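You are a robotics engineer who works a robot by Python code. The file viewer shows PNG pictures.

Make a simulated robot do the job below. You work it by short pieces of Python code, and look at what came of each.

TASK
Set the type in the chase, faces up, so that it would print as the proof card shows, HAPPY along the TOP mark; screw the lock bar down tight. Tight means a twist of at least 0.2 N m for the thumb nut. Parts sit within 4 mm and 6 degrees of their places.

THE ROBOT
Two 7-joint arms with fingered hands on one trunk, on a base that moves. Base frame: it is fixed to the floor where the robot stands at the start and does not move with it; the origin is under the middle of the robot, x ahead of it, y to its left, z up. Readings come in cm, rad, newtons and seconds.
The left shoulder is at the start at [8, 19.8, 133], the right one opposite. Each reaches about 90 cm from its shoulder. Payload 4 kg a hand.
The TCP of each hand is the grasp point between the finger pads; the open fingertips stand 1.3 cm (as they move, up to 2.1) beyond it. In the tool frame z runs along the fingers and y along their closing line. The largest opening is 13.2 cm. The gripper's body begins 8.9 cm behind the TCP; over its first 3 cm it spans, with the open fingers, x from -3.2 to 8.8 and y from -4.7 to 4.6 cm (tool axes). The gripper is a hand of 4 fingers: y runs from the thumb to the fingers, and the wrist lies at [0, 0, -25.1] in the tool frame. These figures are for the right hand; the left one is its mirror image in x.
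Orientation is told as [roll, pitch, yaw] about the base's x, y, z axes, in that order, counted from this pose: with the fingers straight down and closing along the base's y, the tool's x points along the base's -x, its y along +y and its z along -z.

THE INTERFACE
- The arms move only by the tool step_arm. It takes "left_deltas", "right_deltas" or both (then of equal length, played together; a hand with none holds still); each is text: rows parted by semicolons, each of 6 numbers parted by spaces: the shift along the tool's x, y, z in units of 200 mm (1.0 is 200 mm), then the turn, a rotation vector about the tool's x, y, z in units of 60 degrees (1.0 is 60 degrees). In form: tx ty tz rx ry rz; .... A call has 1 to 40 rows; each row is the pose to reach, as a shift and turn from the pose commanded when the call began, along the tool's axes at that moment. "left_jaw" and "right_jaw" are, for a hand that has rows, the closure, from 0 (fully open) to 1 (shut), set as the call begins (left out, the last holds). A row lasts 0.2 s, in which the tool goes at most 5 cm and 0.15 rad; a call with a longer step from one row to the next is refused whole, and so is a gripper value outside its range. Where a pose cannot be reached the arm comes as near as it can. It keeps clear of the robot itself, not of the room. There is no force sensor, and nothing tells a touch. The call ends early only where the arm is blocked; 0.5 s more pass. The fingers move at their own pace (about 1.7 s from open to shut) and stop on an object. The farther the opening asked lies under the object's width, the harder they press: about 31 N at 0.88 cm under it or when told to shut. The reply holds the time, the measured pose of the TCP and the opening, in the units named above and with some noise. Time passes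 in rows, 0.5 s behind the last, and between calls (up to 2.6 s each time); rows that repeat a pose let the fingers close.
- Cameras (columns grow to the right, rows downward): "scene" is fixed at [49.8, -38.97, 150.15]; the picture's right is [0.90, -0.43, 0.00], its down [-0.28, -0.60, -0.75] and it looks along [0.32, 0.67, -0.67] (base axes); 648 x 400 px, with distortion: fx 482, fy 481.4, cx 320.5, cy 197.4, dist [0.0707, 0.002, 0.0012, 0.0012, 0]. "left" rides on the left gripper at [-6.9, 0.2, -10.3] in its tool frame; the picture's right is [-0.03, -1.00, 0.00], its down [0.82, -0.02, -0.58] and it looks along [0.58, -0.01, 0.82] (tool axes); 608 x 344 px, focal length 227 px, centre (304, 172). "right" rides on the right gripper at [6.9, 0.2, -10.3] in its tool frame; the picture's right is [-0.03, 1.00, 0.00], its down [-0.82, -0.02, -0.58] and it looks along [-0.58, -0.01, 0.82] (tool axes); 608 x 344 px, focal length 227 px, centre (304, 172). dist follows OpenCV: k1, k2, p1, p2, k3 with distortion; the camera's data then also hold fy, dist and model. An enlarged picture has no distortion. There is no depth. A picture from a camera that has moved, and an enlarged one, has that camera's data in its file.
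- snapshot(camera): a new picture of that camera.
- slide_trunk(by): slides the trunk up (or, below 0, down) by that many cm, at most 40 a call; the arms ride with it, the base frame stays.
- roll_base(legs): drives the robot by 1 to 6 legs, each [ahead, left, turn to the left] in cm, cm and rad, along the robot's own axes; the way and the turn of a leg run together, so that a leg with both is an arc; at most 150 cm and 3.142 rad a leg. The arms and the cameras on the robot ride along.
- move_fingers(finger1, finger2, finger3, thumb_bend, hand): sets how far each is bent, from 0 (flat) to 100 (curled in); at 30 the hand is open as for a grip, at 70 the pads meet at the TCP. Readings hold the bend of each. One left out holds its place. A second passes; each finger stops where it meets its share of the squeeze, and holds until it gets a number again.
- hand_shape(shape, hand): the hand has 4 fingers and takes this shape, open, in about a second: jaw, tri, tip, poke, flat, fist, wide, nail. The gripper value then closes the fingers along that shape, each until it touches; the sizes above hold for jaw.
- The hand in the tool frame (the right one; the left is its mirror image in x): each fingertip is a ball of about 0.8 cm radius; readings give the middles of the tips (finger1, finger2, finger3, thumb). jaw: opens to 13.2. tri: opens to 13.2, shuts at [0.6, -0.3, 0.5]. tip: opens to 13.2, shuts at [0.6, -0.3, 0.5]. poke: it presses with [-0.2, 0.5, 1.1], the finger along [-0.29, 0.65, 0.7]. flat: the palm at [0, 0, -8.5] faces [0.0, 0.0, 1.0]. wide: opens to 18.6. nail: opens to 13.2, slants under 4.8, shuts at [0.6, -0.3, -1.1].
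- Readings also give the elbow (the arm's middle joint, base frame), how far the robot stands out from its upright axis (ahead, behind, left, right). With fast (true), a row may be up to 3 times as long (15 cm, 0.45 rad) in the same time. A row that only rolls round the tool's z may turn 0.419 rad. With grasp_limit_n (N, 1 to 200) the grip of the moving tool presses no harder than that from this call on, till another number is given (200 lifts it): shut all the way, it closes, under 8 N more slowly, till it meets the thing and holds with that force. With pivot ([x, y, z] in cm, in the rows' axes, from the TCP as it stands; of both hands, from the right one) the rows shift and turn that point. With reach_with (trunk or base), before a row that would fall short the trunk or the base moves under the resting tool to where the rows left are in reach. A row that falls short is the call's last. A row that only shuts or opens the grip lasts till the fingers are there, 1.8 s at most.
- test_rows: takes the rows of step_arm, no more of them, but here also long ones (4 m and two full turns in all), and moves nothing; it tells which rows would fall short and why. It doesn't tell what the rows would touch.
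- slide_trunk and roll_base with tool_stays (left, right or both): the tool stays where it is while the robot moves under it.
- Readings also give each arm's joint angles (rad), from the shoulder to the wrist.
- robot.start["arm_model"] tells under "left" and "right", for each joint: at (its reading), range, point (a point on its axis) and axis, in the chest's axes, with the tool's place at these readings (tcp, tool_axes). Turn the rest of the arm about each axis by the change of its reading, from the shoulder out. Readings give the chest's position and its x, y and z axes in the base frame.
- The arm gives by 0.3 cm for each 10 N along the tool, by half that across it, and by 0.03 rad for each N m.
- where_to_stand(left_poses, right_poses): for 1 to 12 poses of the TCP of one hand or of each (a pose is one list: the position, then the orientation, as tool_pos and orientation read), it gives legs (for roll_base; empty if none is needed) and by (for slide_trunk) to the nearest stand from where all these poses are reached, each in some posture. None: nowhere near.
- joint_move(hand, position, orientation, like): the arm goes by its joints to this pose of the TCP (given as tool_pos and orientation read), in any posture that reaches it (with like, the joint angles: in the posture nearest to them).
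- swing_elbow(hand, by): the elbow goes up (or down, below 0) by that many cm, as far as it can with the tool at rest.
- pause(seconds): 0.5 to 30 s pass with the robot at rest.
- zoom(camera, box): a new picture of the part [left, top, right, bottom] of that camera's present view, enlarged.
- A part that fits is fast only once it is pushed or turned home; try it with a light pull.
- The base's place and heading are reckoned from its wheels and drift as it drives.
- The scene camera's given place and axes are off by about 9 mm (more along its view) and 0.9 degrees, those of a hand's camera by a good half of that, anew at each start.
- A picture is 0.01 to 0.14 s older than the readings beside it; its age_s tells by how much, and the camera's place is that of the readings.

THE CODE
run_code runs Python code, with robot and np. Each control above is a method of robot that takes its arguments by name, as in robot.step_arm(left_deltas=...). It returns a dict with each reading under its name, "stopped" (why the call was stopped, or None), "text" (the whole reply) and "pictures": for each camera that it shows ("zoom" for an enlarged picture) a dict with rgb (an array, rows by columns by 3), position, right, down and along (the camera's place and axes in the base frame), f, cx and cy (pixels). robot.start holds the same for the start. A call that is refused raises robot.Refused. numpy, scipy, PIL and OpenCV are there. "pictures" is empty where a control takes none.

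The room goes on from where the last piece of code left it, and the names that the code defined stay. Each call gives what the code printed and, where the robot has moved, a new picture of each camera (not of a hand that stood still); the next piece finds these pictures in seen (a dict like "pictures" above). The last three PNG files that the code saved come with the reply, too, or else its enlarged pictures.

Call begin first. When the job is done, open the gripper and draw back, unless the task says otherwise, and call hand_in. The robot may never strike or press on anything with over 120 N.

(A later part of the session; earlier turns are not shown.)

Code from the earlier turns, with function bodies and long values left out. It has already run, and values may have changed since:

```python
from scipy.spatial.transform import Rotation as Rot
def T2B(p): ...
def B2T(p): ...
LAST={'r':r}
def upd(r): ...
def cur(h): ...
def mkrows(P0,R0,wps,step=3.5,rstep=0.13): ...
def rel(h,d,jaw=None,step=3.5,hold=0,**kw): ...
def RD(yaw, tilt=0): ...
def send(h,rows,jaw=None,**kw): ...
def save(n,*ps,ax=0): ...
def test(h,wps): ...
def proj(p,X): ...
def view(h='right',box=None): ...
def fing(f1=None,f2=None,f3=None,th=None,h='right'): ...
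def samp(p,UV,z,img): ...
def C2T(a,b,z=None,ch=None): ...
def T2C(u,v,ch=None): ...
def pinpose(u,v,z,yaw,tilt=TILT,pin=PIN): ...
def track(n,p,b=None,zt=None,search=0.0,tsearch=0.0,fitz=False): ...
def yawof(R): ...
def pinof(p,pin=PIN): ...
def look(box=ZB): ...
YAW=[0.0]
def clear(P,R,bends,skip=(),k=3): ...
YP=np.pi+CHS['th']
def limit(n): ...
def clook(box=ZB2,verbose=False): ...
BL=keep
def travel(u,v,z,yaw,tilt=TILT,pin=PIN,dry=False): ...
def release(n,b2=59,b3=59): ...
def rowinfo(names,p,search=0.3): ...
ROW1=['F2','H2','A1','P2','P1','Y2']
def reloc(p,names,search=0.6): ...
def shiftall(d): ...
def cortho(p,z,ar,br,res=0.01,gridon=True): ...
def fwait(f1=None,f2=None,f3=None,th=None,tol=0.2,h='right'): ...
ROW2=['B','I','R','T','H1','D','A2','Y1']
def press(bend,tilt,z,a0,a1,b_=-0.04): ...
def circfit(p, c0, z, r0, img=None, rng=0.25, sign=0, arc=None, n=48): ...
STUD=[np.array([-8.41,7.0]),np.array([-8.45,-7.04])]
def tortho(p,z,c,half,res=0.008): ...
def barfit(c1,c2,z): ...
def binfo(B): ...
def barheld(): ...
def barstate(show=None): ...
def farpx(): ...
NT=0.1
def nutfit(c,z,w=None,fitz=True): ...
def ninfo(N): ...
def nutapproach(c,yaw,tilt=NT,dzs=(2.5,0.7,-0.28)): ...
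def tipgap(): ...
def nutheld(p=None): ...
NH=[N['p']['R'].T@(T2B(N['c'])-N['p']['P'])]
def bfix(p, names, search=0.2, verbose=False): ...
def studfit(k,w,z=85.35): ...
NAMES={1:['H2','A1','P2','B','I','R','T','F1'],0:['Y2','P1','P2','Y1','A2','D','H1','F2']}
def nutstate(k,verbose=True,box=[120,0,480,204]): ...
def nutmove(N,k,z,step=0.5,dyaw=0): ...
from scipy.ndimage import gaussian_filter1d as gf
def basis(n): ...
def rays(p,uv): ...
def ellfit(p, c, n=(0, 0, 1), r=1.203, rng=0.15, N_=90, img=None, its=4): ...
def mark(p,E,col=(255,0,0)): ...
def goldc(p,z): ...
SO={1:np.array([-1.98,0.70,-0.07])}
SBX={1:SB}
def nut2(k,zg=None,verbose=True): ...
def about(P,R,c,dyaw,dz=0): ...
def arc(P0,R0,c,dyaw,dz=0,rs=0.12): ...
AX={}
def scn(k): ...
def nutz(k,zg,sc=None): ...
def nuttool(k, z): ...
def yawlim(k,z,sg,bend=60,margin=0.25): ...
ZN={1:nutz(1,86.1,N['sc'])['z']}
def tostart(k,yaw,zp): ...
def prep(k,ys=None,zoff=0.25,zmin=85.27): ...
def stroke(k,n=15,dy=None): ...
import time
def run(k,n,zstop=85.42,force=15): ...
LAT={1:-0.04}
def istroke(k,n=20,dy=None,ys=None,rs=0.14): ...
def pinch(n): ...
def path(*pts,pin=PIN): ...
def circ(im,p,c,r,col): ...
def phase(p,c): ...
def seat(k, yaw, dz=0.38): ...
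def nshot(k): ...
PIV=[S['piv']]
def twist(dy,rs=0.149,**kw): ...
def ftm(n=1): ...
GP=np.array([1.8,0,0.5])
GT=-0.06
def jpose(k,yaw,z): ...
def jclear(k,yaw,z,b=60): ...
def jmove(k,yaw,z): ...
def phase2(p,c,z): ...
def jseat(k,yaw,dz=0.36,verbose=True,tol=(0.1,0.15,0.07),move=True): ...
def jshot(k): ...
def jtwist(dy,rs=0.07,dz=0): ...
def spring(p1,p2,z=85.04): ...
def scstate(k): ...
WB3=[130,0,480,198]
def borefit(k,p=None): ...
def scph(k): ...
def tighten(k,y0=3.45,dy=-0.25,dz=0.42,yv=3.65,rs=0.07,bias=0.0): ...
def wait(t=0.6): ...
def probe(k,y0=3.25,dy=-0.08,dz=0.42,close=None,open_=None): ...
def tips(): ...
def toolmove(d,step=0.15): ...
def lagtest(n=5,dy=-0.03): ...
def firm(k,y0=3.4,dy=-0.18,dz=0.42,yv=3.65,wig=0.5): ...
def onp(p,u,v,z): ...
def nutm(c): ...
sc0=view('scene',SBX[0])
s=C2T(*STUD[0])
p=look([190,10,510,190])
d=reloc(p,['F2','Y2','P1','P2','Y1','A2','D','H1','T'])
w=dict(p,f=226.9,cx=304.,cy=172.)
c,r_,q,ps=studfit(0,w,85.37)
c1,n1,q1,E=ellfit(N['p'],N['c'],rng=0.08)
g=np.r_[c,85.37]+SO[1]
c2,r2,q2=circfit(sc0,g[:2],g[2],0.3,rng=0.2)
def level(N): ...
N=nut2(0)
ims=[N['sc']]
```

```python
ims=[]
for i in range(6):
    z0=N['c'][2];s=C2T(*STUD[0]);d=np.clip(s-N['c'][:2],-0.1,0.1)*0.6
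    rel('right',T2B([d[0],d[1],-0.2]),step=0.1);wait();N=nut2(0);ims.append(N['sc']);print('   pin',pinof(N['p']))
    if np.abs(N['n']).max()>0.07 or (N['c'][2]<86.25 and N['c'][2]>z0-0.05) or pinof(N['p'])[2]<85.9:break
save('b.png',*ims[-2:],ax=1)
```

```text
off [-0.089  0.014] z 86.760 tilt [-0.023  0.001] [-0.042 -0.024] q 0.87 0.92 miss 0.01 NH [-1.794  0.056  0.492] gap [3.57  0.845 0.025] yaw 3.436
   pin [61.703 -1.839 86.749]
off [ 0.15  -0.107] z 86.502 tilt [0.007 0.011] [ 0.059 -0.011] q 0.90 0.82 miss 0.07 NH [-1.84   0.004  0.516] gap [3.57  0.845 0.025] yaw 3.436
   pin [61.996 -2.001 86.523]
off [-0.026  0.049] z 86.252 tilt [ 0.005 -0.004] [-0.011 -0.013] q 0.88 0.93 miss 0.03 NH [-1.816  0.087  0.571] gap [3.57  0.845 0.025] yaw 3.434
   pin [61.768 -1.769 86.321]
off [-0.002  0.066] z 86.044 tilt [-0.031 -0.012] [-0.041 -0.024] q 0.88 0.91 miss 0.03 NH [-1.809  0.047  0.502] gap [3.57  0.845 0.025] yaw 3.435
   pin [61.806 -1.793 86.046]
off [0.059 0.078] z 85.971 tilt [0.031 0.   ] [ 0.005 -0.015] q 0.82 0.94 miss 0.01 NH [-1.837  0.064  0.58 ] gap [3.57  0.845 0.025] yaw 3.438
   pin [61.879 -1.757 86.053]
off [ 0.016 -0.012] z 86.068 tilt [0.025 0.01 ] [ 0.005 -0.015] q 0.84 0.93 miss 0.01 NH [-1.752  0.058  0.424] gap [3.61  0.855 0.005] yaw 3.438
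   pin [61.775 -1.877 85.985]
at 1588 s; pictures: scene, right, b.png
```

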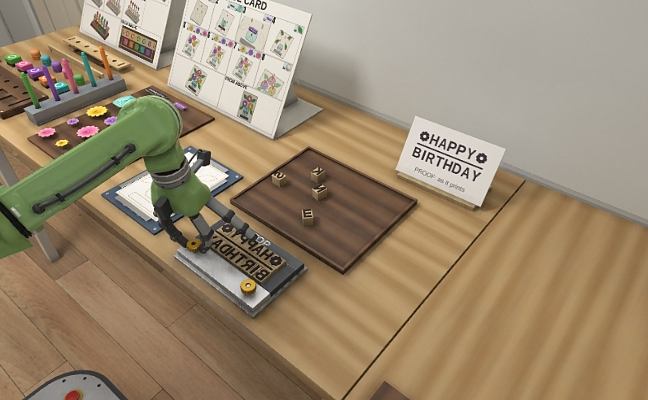

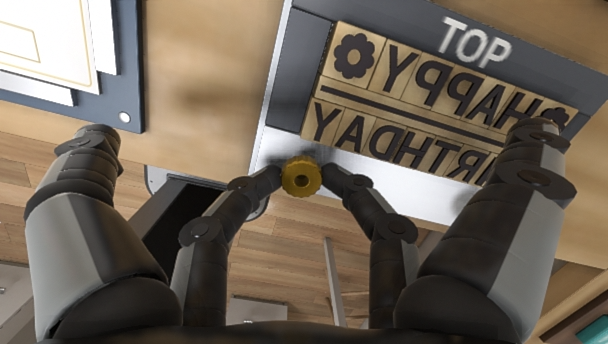

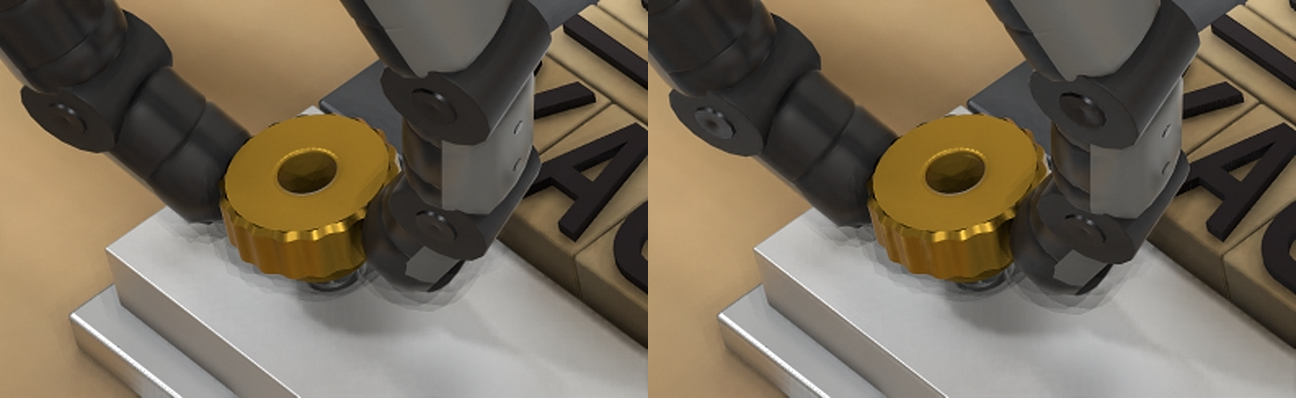

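```python
s0=N['sc'];z00=nutz(0,86.07,s0);print(z00['z'],z00['lat'],z00['q'])
piv=np.array([-1.78,0.04,0.42]);P,R=N['p']['P'],N['p']['R']
for dy in (0,-0.85):print(dy,clear(*about(P,R,P+R@piv,dy,-0.35),[0,60,60,10],skip=('studL','bar','floor'),k=3))
P0,R0=cur('right');w=arc(P0,R0,P0+R0@piv,-0.85,-0.03);t=test('right',w);print(t)
if t.startswith('every'):
    send('right',mkrows(P0,R0,w,1,0.125));YAW[0]-=0.85;wait();print(tipgap())
    release(20,60,60);fing(0,None,None,0)
    _yl=yawlim
    def yawlim(k,z,sg,bend=59,margin=0.55):
        s=C2T(*STUD[k]);y=0.1
        while y<0.62:
            P,R=pinpose(s[0],s[1],z,np.pi+sg*(y+0.02),NT)
            if min(clear(P,R,[0,b,b,0],skip=('studR','studL','bar','floor','wallL','wallR'),k=1)[0][1] for b in (bend,63))<margin:break
            y+=0.02
        return np.pi+sg*y
    for z in (85.75,85.5,85.27):print(z,yawlim(0,z,1)-np.pi,yawlim(0,z,-1)-np.pi)
    AX[0]=C2T(*STUD[0])+[0.0,0.0];ZN[0]=86.06
    S=prep(0);print(S['Z']['z'],S['Z']['lat'],S['Z']['q'],S['e'],AX[0]);save('b.png',s0,S['Z']['sc'],ax=1)
```

```text
86.07182767836099 -0.008390722818272902 0.9333333333333333
0 [('A2', 0.82), ('D', 1.06), ('Y1', 1.1)]
-0.85 [('Y1', 1.0), ('wallL', 1.01), ('A2', 2.68)]
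every row is in reach
(np.float64(3.6100000000000003), np.float64(0.855), np.float64(0.0050000000000000044))
85.75 0.3999999999999999 -0.6200000000000001
85.5 0.31999999999999984 -0.6200000000000001
85.27 0.2999999999999998 -0.6200000000000001
86.05335280244145 -0.007810479630808941 0.9222222222222223 [-0.098  0.02   0.   ] [62.025 -1.863]
at 1596 s; pictures: scene, right, b.png
```

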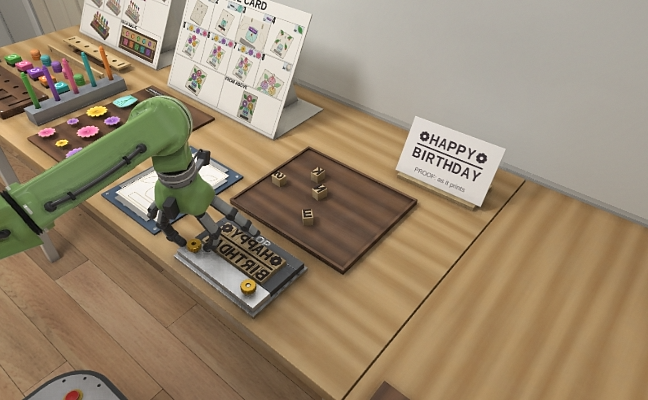

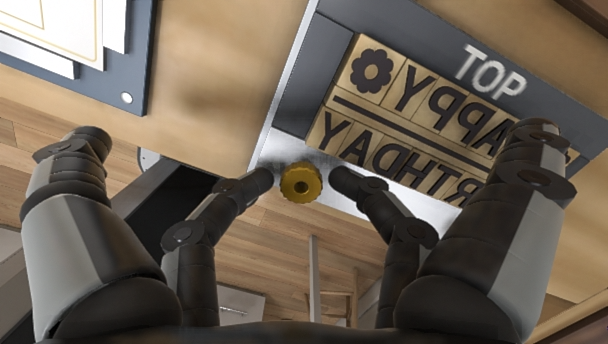

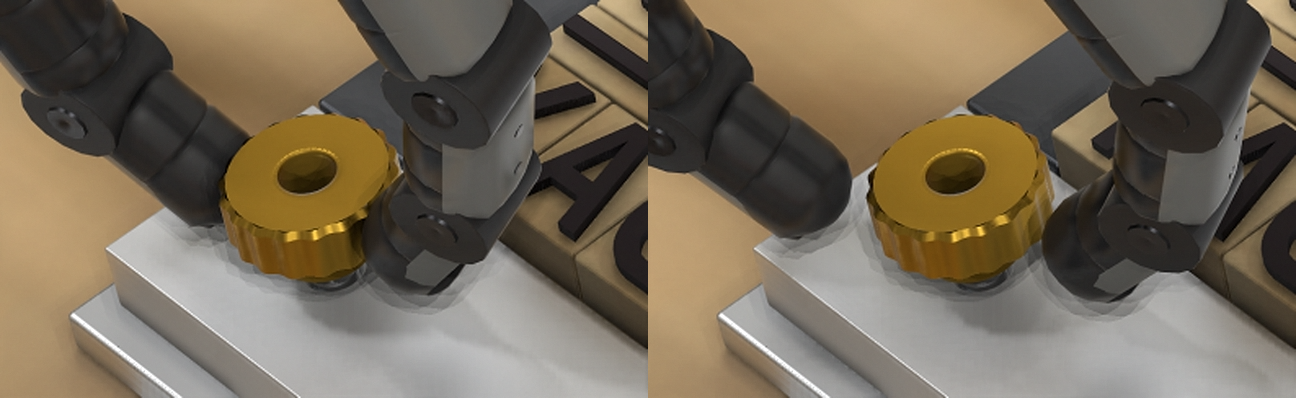

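```python
wait();cm,c,cz,q,p=nuttool(0,ZN[0]);print(cm,c,cz,q,pinof(p))
pp=look([120,0,480,204]);print(bfix(pp,NAMES[0]),C2T(*STUD[0]))
N=nutfit(np.r_[C2T(*STUD[0]),ZN[0]],ZN[0],fitz=False);print(N['c'],N['r'],N['q'])
c1,n1,q1,E=ellfit(N['p'],N['c']);save('a.png',mark(N['p'],E),tortho(N['p'],ZN[0],N['c'],1.5,res=3/344)[:344],ax=1)
```

```text
[62.118 -1.838 86.431] [62.358 -1.748 86.808] [61.879 -1.928 86.053] 0.6666666666666666 [62.092 -1.777 85.626]
(array([-0.032, -0.006,  0.845]), 6) [61.813 -1.906]
[61.875 -1.924 86.053] 1.2122662289971893 0.7222222222222222
at 1597 s; pictures: scene, a.png
```

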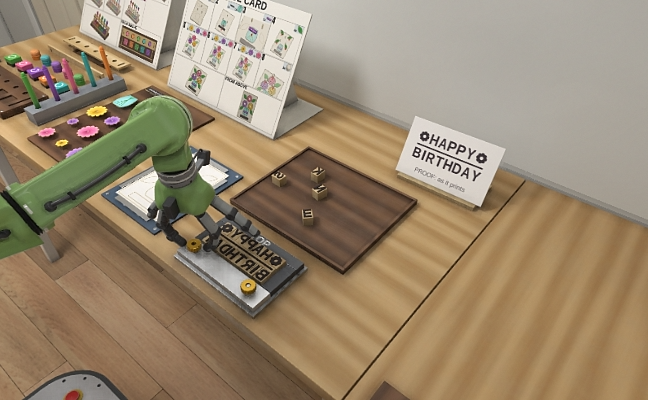

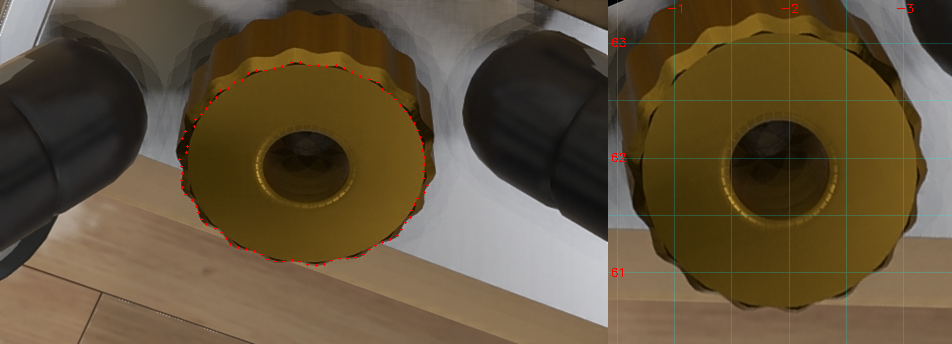

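```python
def nuttool(k,z):
    wait(0.5);w=dict(look(),f=226.9,cx=304.,cy=172.);s=C2T(*STUD[k])
    N=nutfit(np.r_[s,z],z,w,fitz=False);q=N['q']+0.1 if np.linalg.norm(N['c'][:2]-s)<0.3 else 0
    return N['c'],N['c'],N['c'],q,N['p']
AX[0]=np.array([61.85,-1.92]);LAT[0]=-0.008
_prep=prep
def prep(k,ys=None,zoff=0.3,zmin=85.3):return _prep(k,ys,zoff,zmin)
t0=time.time();S=run(0,5,force=30);print(time.time()-t0,AX[0])
```

```text
z 86.053 lat -0.008 q 0.92 | zp 85.95 zc 86.05 e 0.02 0.01 | gap 3.59 3.44 mid 0.04 -0.04 | dx -0.07 0.00 | dy -1.02
z 86.034 lat -0.008 q 0.92 | zp 85.77 zc 86.03 e 0.12 0.15 | gap 3.57 3.57 mid 0.08 0.08 | dx -0.05 0.00 | dy -1.02
z 86.015 lat -0.009 q 0.92 | zp 85.78 zc 86.02 e -0.13 0.09 | gap 3.51 3.51 mid 0.09 0.09 | dx 0.00 0.00 | dy -1.00
z 86.004 lat -0.008 q 0.91 | zp 85.76 zc 86.00 e -0.06 0.17 | gap 3.64 3.62 mid 0.15 0.16 | dx 0.00 0.03 | dy -1.00
z 85.985 lat -0.009 q 0.94 | zp 85.94 zc 85.98 e -0.09 -0.01 | gap 3.78 3.57 mid -0.06 0.01 | dx -0.05 -0.04 | dy -1.00
now 85.971
69.51201581954956 [61.852 -1.959]
at 1637 s; pictures: scene, right, b.png
```

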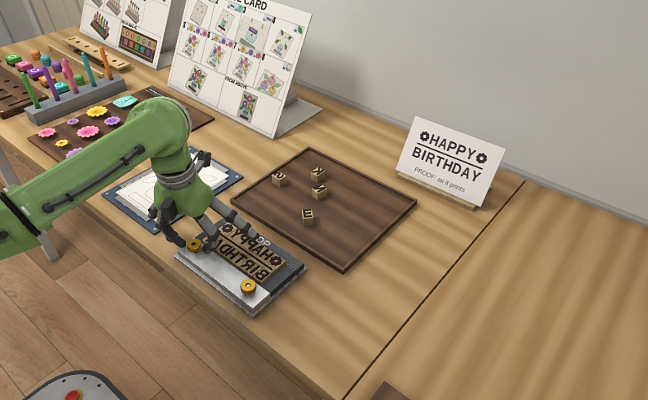

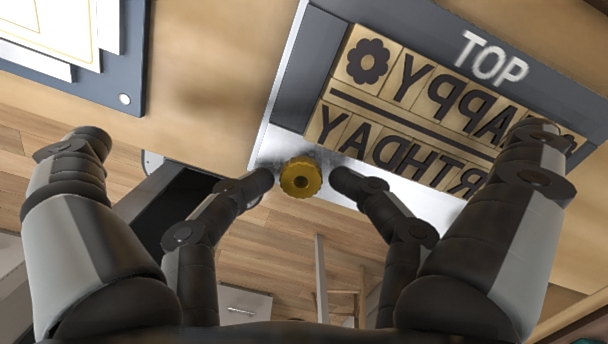

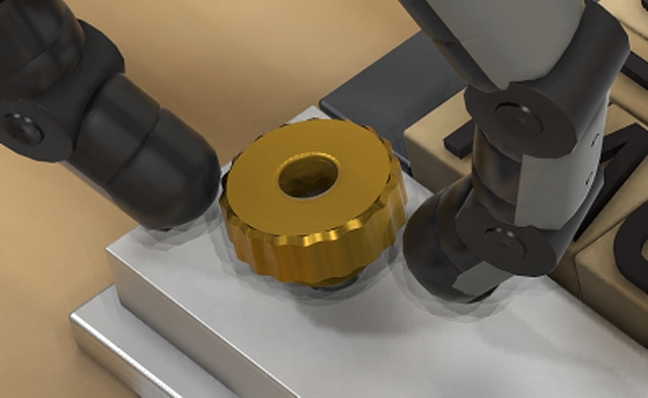

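```python
t0=time.time();S=run(0,10,force=30);print(time.time()-t0,AX[0])
```

```text
z 85.970 lat -0.008 q 0.90 | zp 85.93 zc 85.97 e 0.07 0.08 | gap 3.67 3.54 mid 0.08 0.02 | dx -0.03 0.00 | dy -0.98
z 85.956 lat -0.008 q 0.94 | zp 85.77 zc 85.96 e 0.12 0.12 | gap 3.66 3.60 mid 0.09 0.14 | dx 0.00 -0.04 | dy -0.98
z 85.935 lat -0.007 q 0.91 | zp 85.75 zc 85.94 e -0.08 -0.05 | gap 3.75 3.75 mid -0.05 -0.05 | dx 0.00 0.00 | dy -0.98
z 85.913 lat -0.008 q 0.93 | zp 85.60 zc 85.91 e 0.02 0.04 | gap 3.51 3.51 mid 0.08 0.08 | dx 0.00 0.00 | dy -0.98
z 85.900 lat -0.006 q 0.91 | zp 85.75 zc 85.90 e 0.08 0.12 | gap 3.63 3.44 mid 0.07 0.17 | dx 0.00 0.00 | dy -0.98
z 85.879 lat -0.006 q 0.87 | zp 85.56 zc 85.88 e 0.02 0.17 | gap 3.61 3.51 mid 0.14 0.18 | dx 0.00 0.01 | dy -0.96
z 85.864 lat -0.005 q 0.94 | zp 85.56 zc 85.86 e 0.00 0.16 | gap 3.63 3.49 mid 0.17 0.10 | dx 0.07 0.00 | dy -0.96
z 85.846 lat -0.006 q 0.94 | zp 85.62 zc 85.85 e 0.05 0.16 | gap 3.84 3.70 mid 0.14 0.21 | dx 0.00 -0.07 | dy -0.96
z 85.834 lat -0.005 q 0.91 | zp 85.53 zc 85.83 e -0.01 0.14 | gap 3.61 3.63 mid 0.08 0.07 | dx 0.00 -0.06 | dy -0.96
z 85.818 lat -0.005 q 0.92 | zp 85.52 zc 85.82 e -0.05 0.05 | gap 3.69 3.53 mid 0.03 0.02 | dx -0.06 0.01 | dy -0.96
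now 85.798
122.6004090309143 [61.946 -1.883]
at 1715 s; pictures: scene, b.png
```

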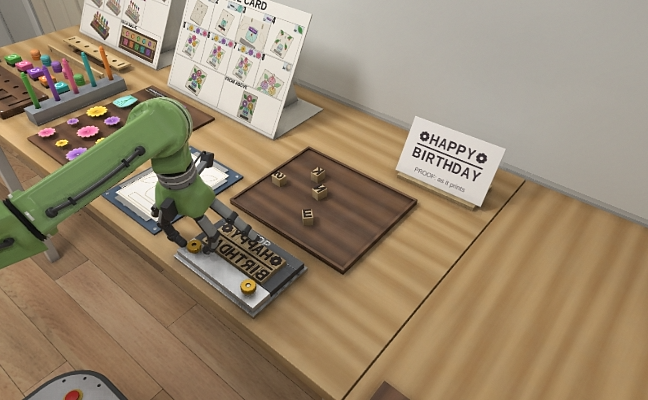

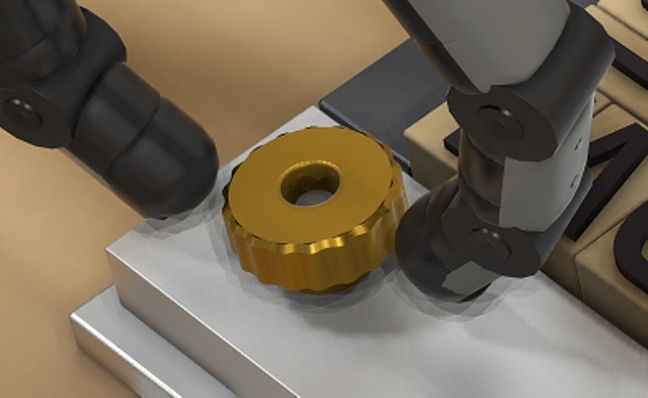

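```python
t0=time.time();S=run(0,12,zstop=85.56,force=30);print(time.time()-t0,AX[0])
```

```text
z 85.799 lat -0.005 q 0.87 | zp 85.32 zc 85.80 e -0.04 0.04 | gap 3.68 3.51 mid 0.05 0.05 | dx 0.00 -0.05 | dy -0.94
release? [[1.79, 10.44, -1.35], [-1.82, 2.38, 0.52], [-1.81, -2.54, 0.62], [1.8, -9.81, -1.05]]
z 85.787 lat -0.004 q 0.93 | zp 85.50 zc 85.79 e 0.02 0.14 | gap 3.65 3.67 mid 0.15 0.14 | dx 0.00 -0.08 | dy -0.94
z 85.771 lat -0.004 q 0.93 | zp 85.52 zc 85.77 e -0.03 0.07 | gap 3.74 3.61 mid 0.03 -0.04 | dx 0.05 0.00 | dy -0.94
z 85.753 lat -0.005 q 0.92 | zp 85.46 zc 85.75 e 0.11 0.04 | gap 3.66 3.68 mid 0.04 0.05 | dx -0.02 0.02 | dy -0.94
z 85.736 lat -0.005 q 0.92 | zp 85.48 zc 85.74 e 0.07 0.05 | gap 3.73 3.50 mid 0.01 0.05 | dx 0.04 -0.06 | dy -0.94
z 85.721 lat -0.004 q 0.94 | zp 85.60 zc 85.72 e 0.10 0.09 | gap 3.60 3.57 mid 0.04 0.03 | dx 0.02 0.00 | dy -0.94
z 85.707 lat -0.006 q 0.92 | zp 85.41 zc 85.71 e 0.07 0.15 | gap 3.62 3.62 mid 0.20 0.20 | dx 0.00 -0.10 | dy -0.94
z 85.691 lat -0.006 q 0.90 | zp 85.21 zc 85.69 e 0.04 0.02 | gap 3.55 3.55 mid 0.03 0.03 | dx 0.00 0.00 | dy -0.94
z 85.674 lat -0.007 q 0.93 | zp 85.42 zc 85.67 e -0.03 0.13 | gap 3.64 3.66 mid 0.14 0.18 | dx -0.06 0.05 | dy -0.92
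z 85.666 lat -0.003 q 0.89 | zp 85.49 zc 85.67 e 0.05 0.01 | gap 3.63 3.63 mid -0.01 -0.01 | dx 0.00 0.00 | dy -0.92
z 85.643 lat -0.006 q 0.94 | zp 85.43 zc 85.64 e 0.05 -0.12 | gap 3.59 3.59 mid -0.12 -0.12 | dx 0.00 0.00 | dy -0.92
z 85.626 lat -0.005 q 0.93 | zp 85.46 zc 85.63 e 0.04 0.14 | gap 3.53 3.53 mid 0.05 0.05 | dx 0.00 0.00 | dy -0.92
now 85.611
201.49454522132874 [61.939 -1.894]
at 1819 s; pictures: scene, right, b.png
```

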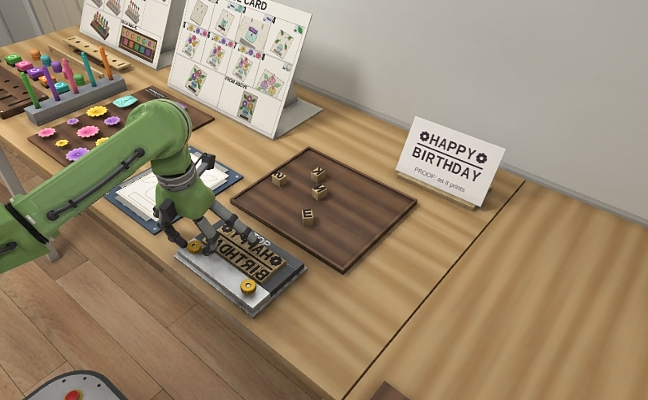

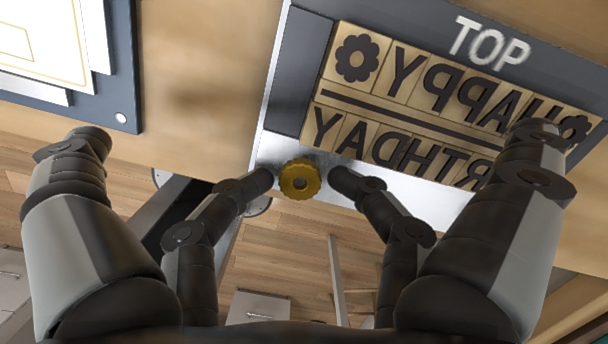

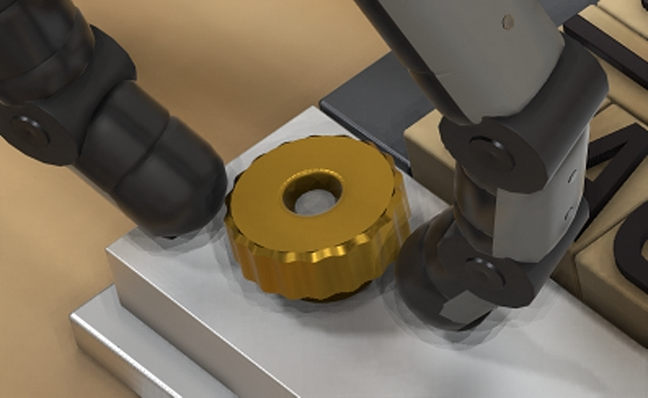

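```python
rel('right',[0,0,3.5],step=1.2);fwait(0,35,35,0,tol=0.4)
s=C2T(-7,0);print(travel(s[0],s[1],90,YP,NT,dry=True));travel(s[0],s[1],90,YP,NT);wait()
p=clook([150,30,458,204],verbose=True); print(ROW1,ROW2)
old={m:dict(BL[m]) for m in ROW1+ROW2}
rowinfo(ROW1+ROW2,p,0.4)
for m in ROW1+ROW2:print(m,'w %.2f h %.2f'%(BL[m]['w'],BL[m]['h']),end='; ')
save('a.png',cortho(p,84.85,(-8,1),(-9,9),res=0.0125))
```

```text
every row is in reach
  pose fix top [0.035 0.073 0.102] 0.97
['F2', 'H2', 'A1', 'P2', 'P1', 'Y2', 'F1'] ['B', 'I', 'R', 'T', 'H1', 'D', 'A2', 'Y1']
  F2 a -1.27 b -6.40 rot 0.0 zt 84.85 sc 0.99
  H2 a -1.25 b -4.13 rot -0.3 zt 84.85 sc 0.94
  A1 a -1.27 b -2.12 rot -0.1 zt 84.85 sc 0.98
  P2 a -1.24 b -0.14 rot 0.4 zt 84.85 sc 0.96
  P1 a -1.27 b 1.87 rot 0.2 zt 84.85 sc 0.95
  Y2 a -1.24 b 3.90 rot -0.4 zt 84.85 sc 0.97
  F1 a -1.24 b 6.28 rot -0.2 zt 84.85 sc 0.97
  B a -5.03 b -6.72 rot -1.2 zt 84.85 sc 0.95
  I a -5.01 b -4.97 rot 178.5 zt 84.85 sc 0.96
  R a -5.01 b -3.34 rot -0.4 zt 84.85 sc 0.96
  T a -5.04 b -1.33 rot 0.0 zt 84.85 sc 0.97
  H1 a -5.01 b 0.72 rot 180.0 zt 84.85 sc 0.97
  D a -4.99 b 2.74 rot -2.1 zt 84.85 sc 0.92
  A2 a -4.99 b 4.72 rot 0.5 zt 84.85 sc 0.97
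  Y1 a -4.97 b 6.71 rot -0.2 zt 84.85 sc 0.95
F2 w 2.60 h 2.55; H2 w 2.00 h 2.55; A1 w 2.00 h 2.55; P2 w 2.00 h 2.55; P1 w 2.00 h 2.55; Y2 w 2.00 h 2.55; F1 w 2.60 h 2.55; B w 2.00 h 2.55; I w 1.20 h 2.55; R w 2.00 h 2.55; T w 2.00 h 2.55; H1 w 2.00 h 2.55; D w 2.00 h 2.55; A2 w 2.00 h 2.55; Y1 w 2.00 h 2.55;
at 1824 s; pictures: scene, right, a.png
```

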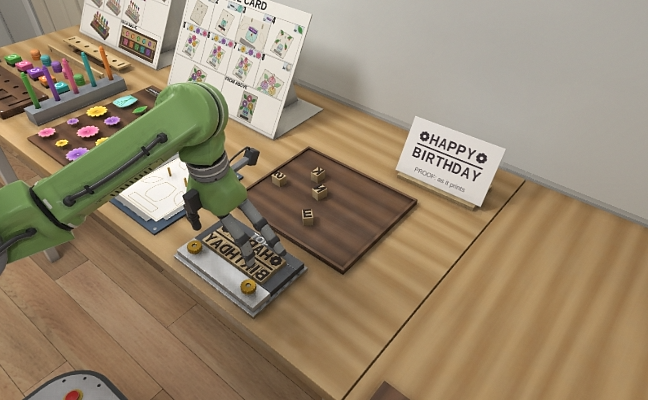

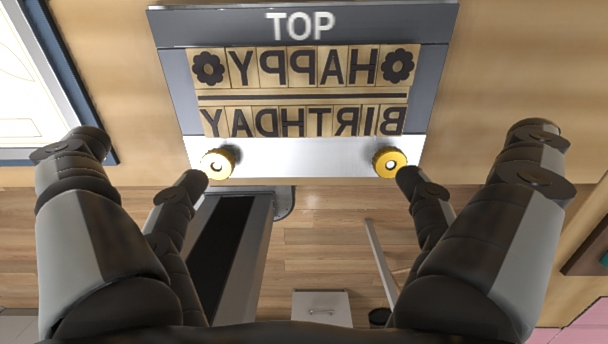

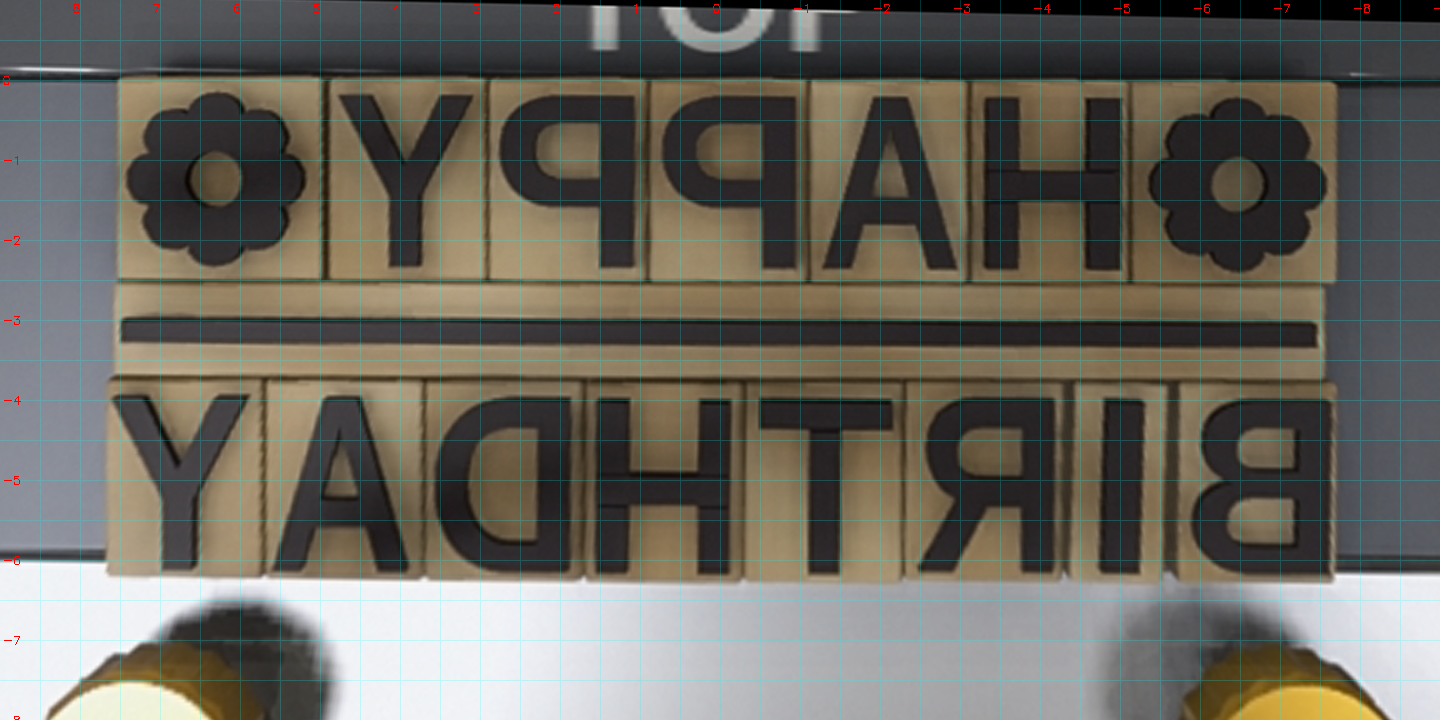

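```python
fwait(0,60,60,0,tol=0.3)
travel(AX[0][0],AX[0][1],89,3.4,NT);travel(AX[0][0],AX[0][1],86.9,3.4,NT)
t0=time.time();S=run(0,6,zstop=85.5,force=30);print(time.time()-t0,AX[0])
```

```text
z 85.611 lat -0.006 q 0.89 | zp 85.32 zc 85.61 e 0.10 0.19 | gap 3.57 3.58 mid 0.14 0.22 | dx 0.02 -0.03 | dy -0.92
z 85.595 lat -0.006 q 0.89 | zp 85.33 zc 85.60 e 0.05 0.06 | gap 3.46 3.46 mid 0.05 0.05 | dx 0.00 0.00 | dy -0.92
release? [[1.79, 10.44, -1.35], [-1.78, 2.5, 0.54], [-1.78, -1.97, 0.74], [1.81, -9.94, -1.06]]
z 85.578 lat -0.005 q 0.93 | zp 85.24 zc 85.58 e -0.02 0.01 | gap 3.55 3.43 mid -0.03 0.04 | dx 0.00 0.00 | dy -0.92
release? [[1.79, 10.44, -1.35], [-1.78, 2.5, 0.5], [-1.81, -2.89, 0.43], [1.81, -9.94, -1.06]]
z 85.573 lat -0.004 q 0.92 | zp 85.35 zc 85.57 e -0.11 0.03 | gap 3.45 3.69 mid 0.07 0.12 | dx -0.07 0.02 | dy -0.92
z 85.568 lat -0.005 q 0.92 | zp 85.33 zc 85.57 e -0.01 0.03 | gap 3.64 3.64 mid -0.01 -0.01 | dx 0.00 0.00 | dy -0.92
z 85.564 lat -0.007 q 0.91 | zp 85.25 zc 85.56 e 0.05 -0.02 | gap 3.49 3.60 mid -0.08 -0.02 | dx -0.08 0.00 | dy -0.92
now 85.563
139.9236078262329 [61.898 -1.915]
at 1889 s; pictures: scene, right, b.png
```

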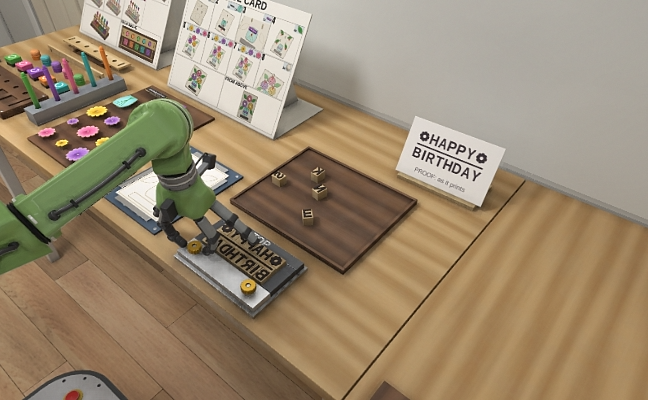

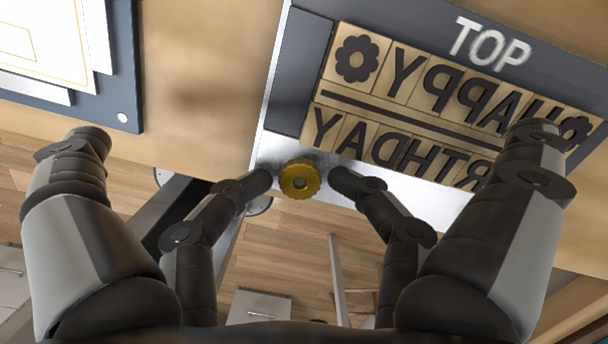

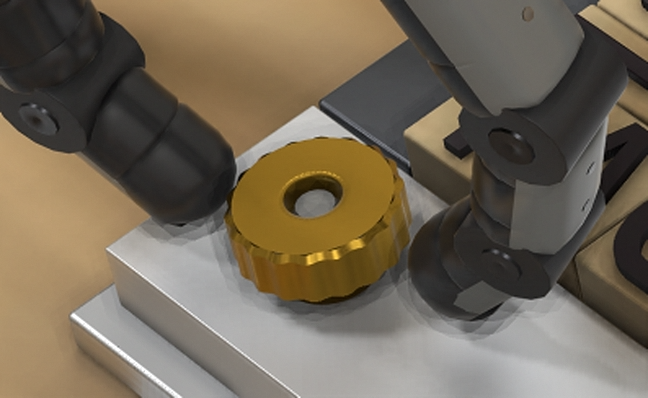

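```python
ZN[0]=85.57
rel('right',[0,0,3.5],step=1.2);limit(200)
upd(robot.hand_shape(shape='jaw',hand='right'));send('right',[np.zeros(6)],0.74);wait(1);print(LAST['r']['right_fingertips'])
AX[0]=np.array([61.88,-1.91])
for y in (3.45,3.3,3.1):print(y,jclear(0,y,85.15))
t=travel(*AX[0],88,3.3,GT,GP,dry=True);print(t)
if t.startswith('every'):
    travel(*AX[0],88,3.3,GT,GP);travel(*AX[0],86.8,3.3,GT,GP);jmove(0,3.42,ZN[0]+0.15);wait();ph,sc=scph(0);print('phase',ph)
    c,r,q,p=borefit(0);print(c,r,q,pinof(p,GP),phase2(p,np.r_[c,1.203],ZN[0]));save('a.png',p);save('b.png',sc)
```

```text
[[1.83, 2.5, 0.5], [-1.82, 2.53, 0.55], [-1.74, -2.59, 0.53], [1.82, -2.56, 0.5]]
3.45 [('bar', 0.37), ('A2', 0.47), ('D', 0.57)]
3.3 [('bar', 0.37), ('A2', 0.83), ('D', 0.92)]
3.1 [('bar', 0.37), ('A2', 1.33), ('D', 1.44)]
every row is in reach
phase 12.273794656786862
[61.859 -1.871] 0.30046696358306324 1.0 [61.826 -1.883 85.758] 4.977244007412909
at 1898 s; pictures: scene, right, a.png, b.png
```

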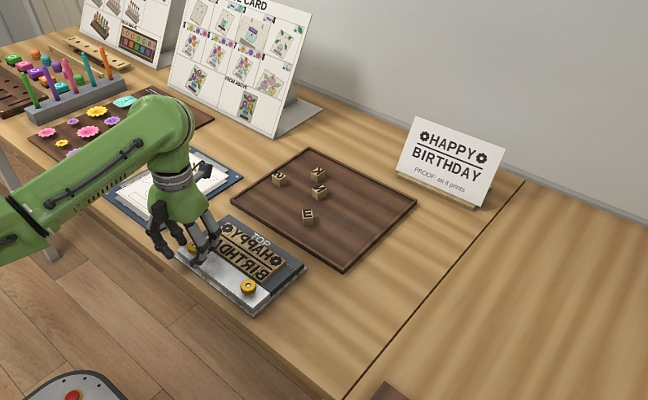

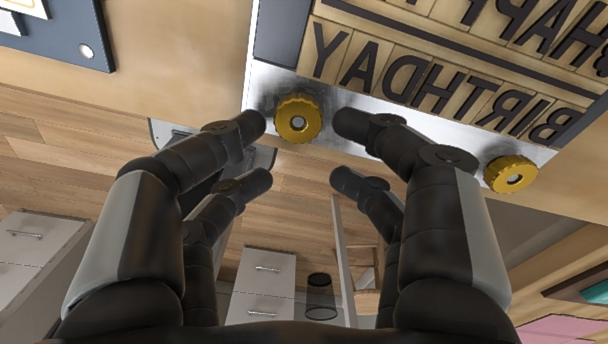

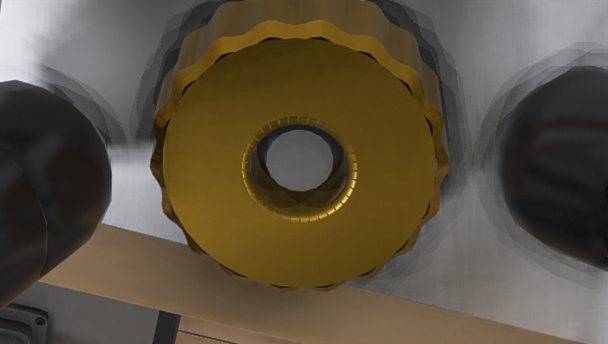

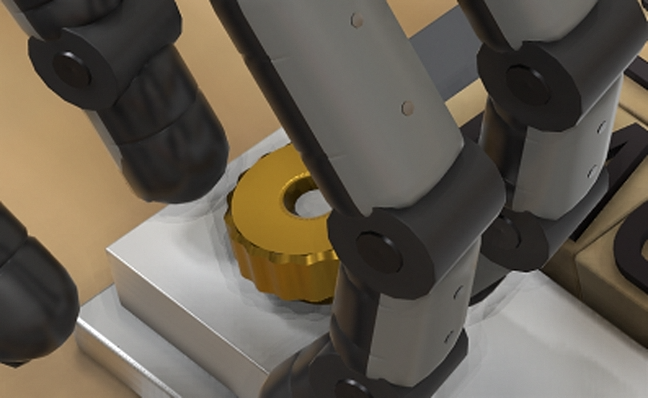

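```python
_scph=scph
def hph(k):
    c,r,q,p=borefit(k);an=np.linspace(0,2*np.pi,720,endpoint=False);D=np.c_[np.cos(an),np.sin(an)]
    a=p['rgb'].astype(float);L=np.log(a[...,0]+a[...,1]+10);d=B2T(p['position'])[:2]-c;a0=np.arctan2(d[1],d[0]);dd=np.abs((an-a0+np.pi)%(2*np.pi)-np.pi);wt=np.clip((0.95-dd)/0.3,0,1)
    best=None
    for r_ in np.arange(1.16,1.26,0.005):
        g=np.mean([samp(p,c+D*(r_+x),ZN[k],L)[0] for x in(0,0.01,0.02)],0);g=g-gf(g,20,mode='wrap');F=np.sum(wt*g*np.exp(-18j*an))
        if best is None or abs(F)>abs(best[0]):best=(F,r_)
    return np.degrees(np.angle(-best[0].conjugate())/18)%20,p
scph=lambda k:hph(k)
jmove(0,3.3,ZN[0]+0.15);wait();print(hph(0)[0])
for i in range(2):sc=firm(0,y0=3.3,dy=-0.21,yv=3.3)
save('a.png',sc)
```

```text
5.051790618476322
pivot [1.759 0.023 0.116] y 1.83 -1.43 gap 3.26 z 0.37 0.41 | y 1.78 -1.55 gap 3.33 z 0.37 0.35 | y 2.64 -2.56 gap 5.20 z 0.56 0.48 
  turned -0.2032 of -0.21, release (array([-0.024, -0.028,  0.183]), -0.0055, 47) = 0.18 Nm
  phase 14.0
pivot [ 1.737 -0.04   0.093] y 1.66 -1.54 gap 3.20 z 0.37 0.35 | y 1.66 -1.59 gap 3.25 z 0.37 0.37 | y 2.74 -2.61 gap 5.35 z 0.54 0.47 
  turned -0.2000 of -0.21, release (array([-0.03 , -0.13 ,  0.053]), -0.0106, 43) = 0.35 Nm
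  phase 10.1
at 1953 s; pictures: scene, right, a.png
```

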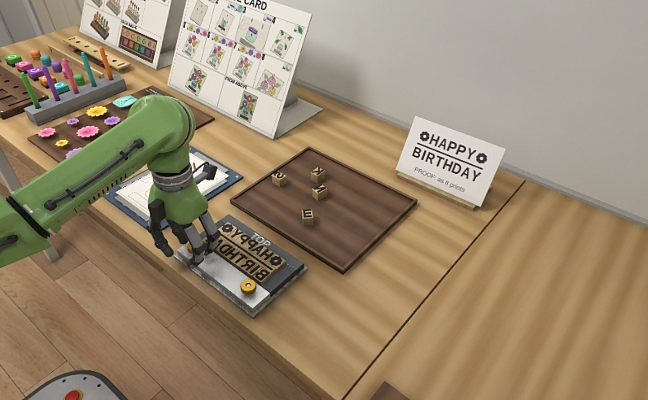

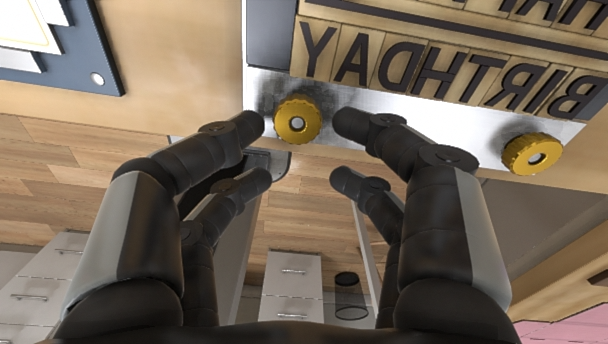

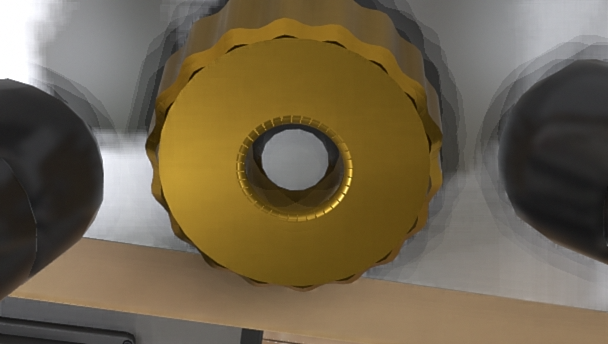

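```python
for i in range(3):sc=firm(0,y0=3.3,dy=-0.18,yv=3.3,dz=0.45)
save('a.png',sc)
```

```text
pivot [ 1.8   -0.019  0.089] y 1.55 -1.71 gap 3.26 z 0.51 0.44 | y 1.55 -1.71 gap 3.26 z 0.38 0.47 | y 2.60 -2.78 gap 5.38 z 0.47 0.49 
  turned -0.1673 of -0.18, release (array([-0.03 , -0.09 ,  0.019]), -0.0068, 35) = 0.23 Nm
  phase 9.6
pivot [1.773 0.012 0.104] y 1.77 -1.67 gap 3.44 z 0.44 0.41 | y 1.77 -1.59 gap 3.36 z 0.44 0.41 | y 2.79 -2.70 gap 5.49 z 0.47 0.48 
  turned -0.1669 of -0.18, release (array([-0.045, -0.166,  0.041]), -0.0064, 40) = 0.21 Nm
  phase 9.1
pivot [ 1.718 -0.023  0.071] y 1.68 -1.55 gap 3.23 z 0.47 0.41 | y 1.68 -1.63 gap 3.31 z 0.47 0.50 | y 2.93 -2.62 gap 5.55 z 0.52 0.52 
  turned -0.1664 of -0.18, release (array([ 0.046, -0.104,  0.162]), -0.008, 32) = 0.27 Nm
  phase 9.2
at 2029 s; pictures: scene, right, a.png
```

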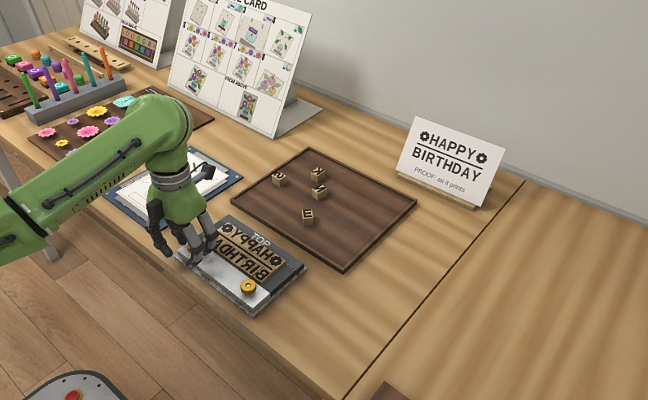

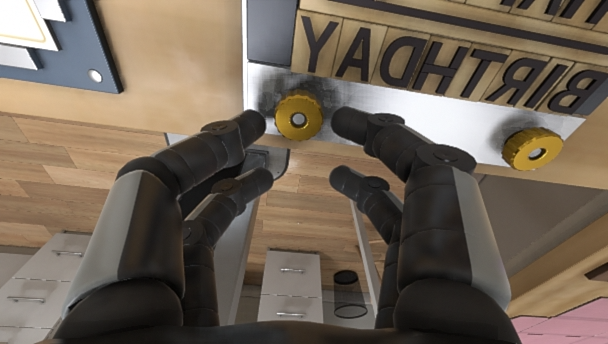

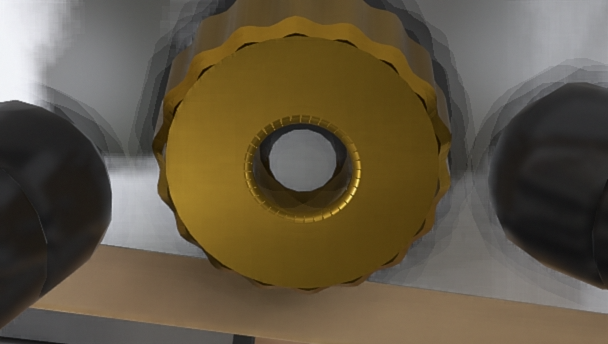

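```python
for i in range(2):sc=firm(0,y0=3.3,dy=-0.18,yv=3.3,dz=0.45,wig=0.8)
print(borefit(0)[0]);save('a.png',sc)
```

```text
pivot [ 1.748 -0.003  0.062] y 1.71 -1.63 gap 3.34 z 0.40 0.36 | y 1.71 -1.61 gap 3.32 z 0.40 0.40 | y 3.13 -2.68 gap 5.81 z 0.67 0.51 
  turned -0.1718 of -0.18, release (array([-0.011, -0.218,  0.208]), -0.0074, 34) = 0.25 Nm
  phase 8.9
pivot [1.813 0.003 0.033] y 1.69 -1.52 gap 3.21 z 0.48 0.41 | y 1.66 -1.64 gap 3.30 z 0.45 0.43 | y 2.61 -2.72 gap 5.33 z 0.46 0.47 
  turned -0.1692 of -0.18, release (array([ 0.004, -0.106,  0.025]), -0.0075, 40) = 0.25 Nm
  phase 7.8
[61.953 -1.87 ]
at 2084 s; pictures: scene, a.png
```

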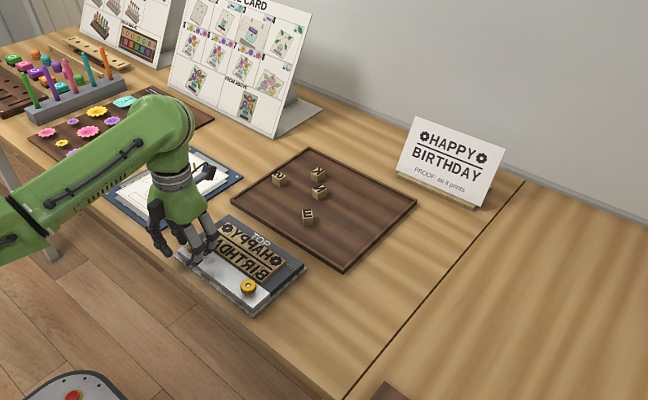

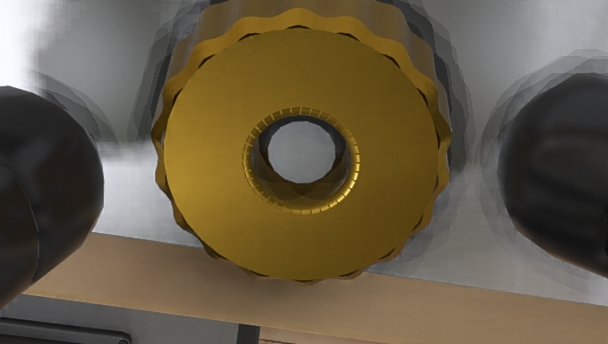

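```python
def boost(k,py=0.8,px=0.4,dy=-0.15,y0=3.28,dz=0.42,yv=3.3):
    p=jseat(k,y0,dz,tol=(0.06,0.15,0.06),verbose=False);p0=look(WB3);ph0=hph(k)[0]
    send('right',[np.zeros(6)],1.0,grasp_limit_n=200);wait(1.2);t0=tips()
    toolmove([0,-py,0]);wait(1.0);print(' pushed',tips(),'was',t0,spring(p0,look(WB3)))
    n=int(round(abs(dy)/0.03));off=np.array([0,-py,0.]);ims=[]
    for i in range(n):
        P0,R0=cur('right');Rh=RD(yawof(R0));c=P0+R0@PIV[0]-Rh@off;w=about(P0,R0,c,dy/n);dx=-px/2 if i<2 else 0;off[0]+=dx
        send('right',mkrows(P0,R0,[(w[0]+Rh@[dx,0,0],w[1])],0.15,0.04));YAW[0]+=dy/n;wait(0.5)
        c_,r_,q_,x=borefit(k);nt=x['R'].T@(T2B(np.r_[c_,ZN[k]])-x['P']);ims.append(x)
        print('  ',i,tips(),'nut in tool',nt,'phase %.1f'%hph(k)[0])
        if abs(nt[0]-1.8)>0.45:break
    toolmove(-off);wait(0.6);send('right',[np.zeros(6)],0.72);wait(1)
    rel('right',[0,0,0.6],step=0.3);send('right',[np.zeros(6)],0.74);jmove(k,yv,ZN[k]+0.15);wait();ph,sc=hph(k);print('  phase %.1f -> %.1f'%(ph0,ph));return ims[-1],sc
cb0=view('scene',[170,205,310,320])
x,sc=boost(0);save('a.png',x,sc,ax=1)
Z=nutz(1,85.59,dict(view('scene',SBX[1]),position=view('scene',SBX[1])['position']-T2B(SO[1]+[0.125,0.11,0])));print(Z['z'],Z['lat'],Z['q']);save('b.png',Z['sc'])
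```

```text
pushed y 2.01 -1.30 gap 3.31 z 0.53 0.30 was y 1.77 -1.57 gap 3.34 z 0.42 0.50 (array([-0.053,  0.26 , -0.012]), -0.0075, 32)
   0 y 2.01 -1.30 gap 3.31 z 0.53 0.30 nut in tool [1.761 0.349 0.087] phase 8.3
   1 y 2.01 -1.30 gap 3.31 z 0.53 0.30 nut in tool [ 1.85   0.341 -0.033] phase 8.0
   2 y 2.01 -1.30 gap 3.31 z 0.53 0.30 nut in tool [ 1.847  0.342 -0.012] phase 7.7
   3 y 2.01 -1.30 gap 3.31 z 0.53 0.30 nut in tool [ 1.882  0.344 -0.092] phase 7.5
   4 y 2.01 -1.30 gap 3.31 z 0.53 0.30 nut in tool [1.801 0.337 0.038] phase 7.3
  phase 7.8 -> 7.3
85.58553417893374 -0.03922898405406122 0.9555555555555556
at 2106 s; pictures: scene, a.png, b.png
```

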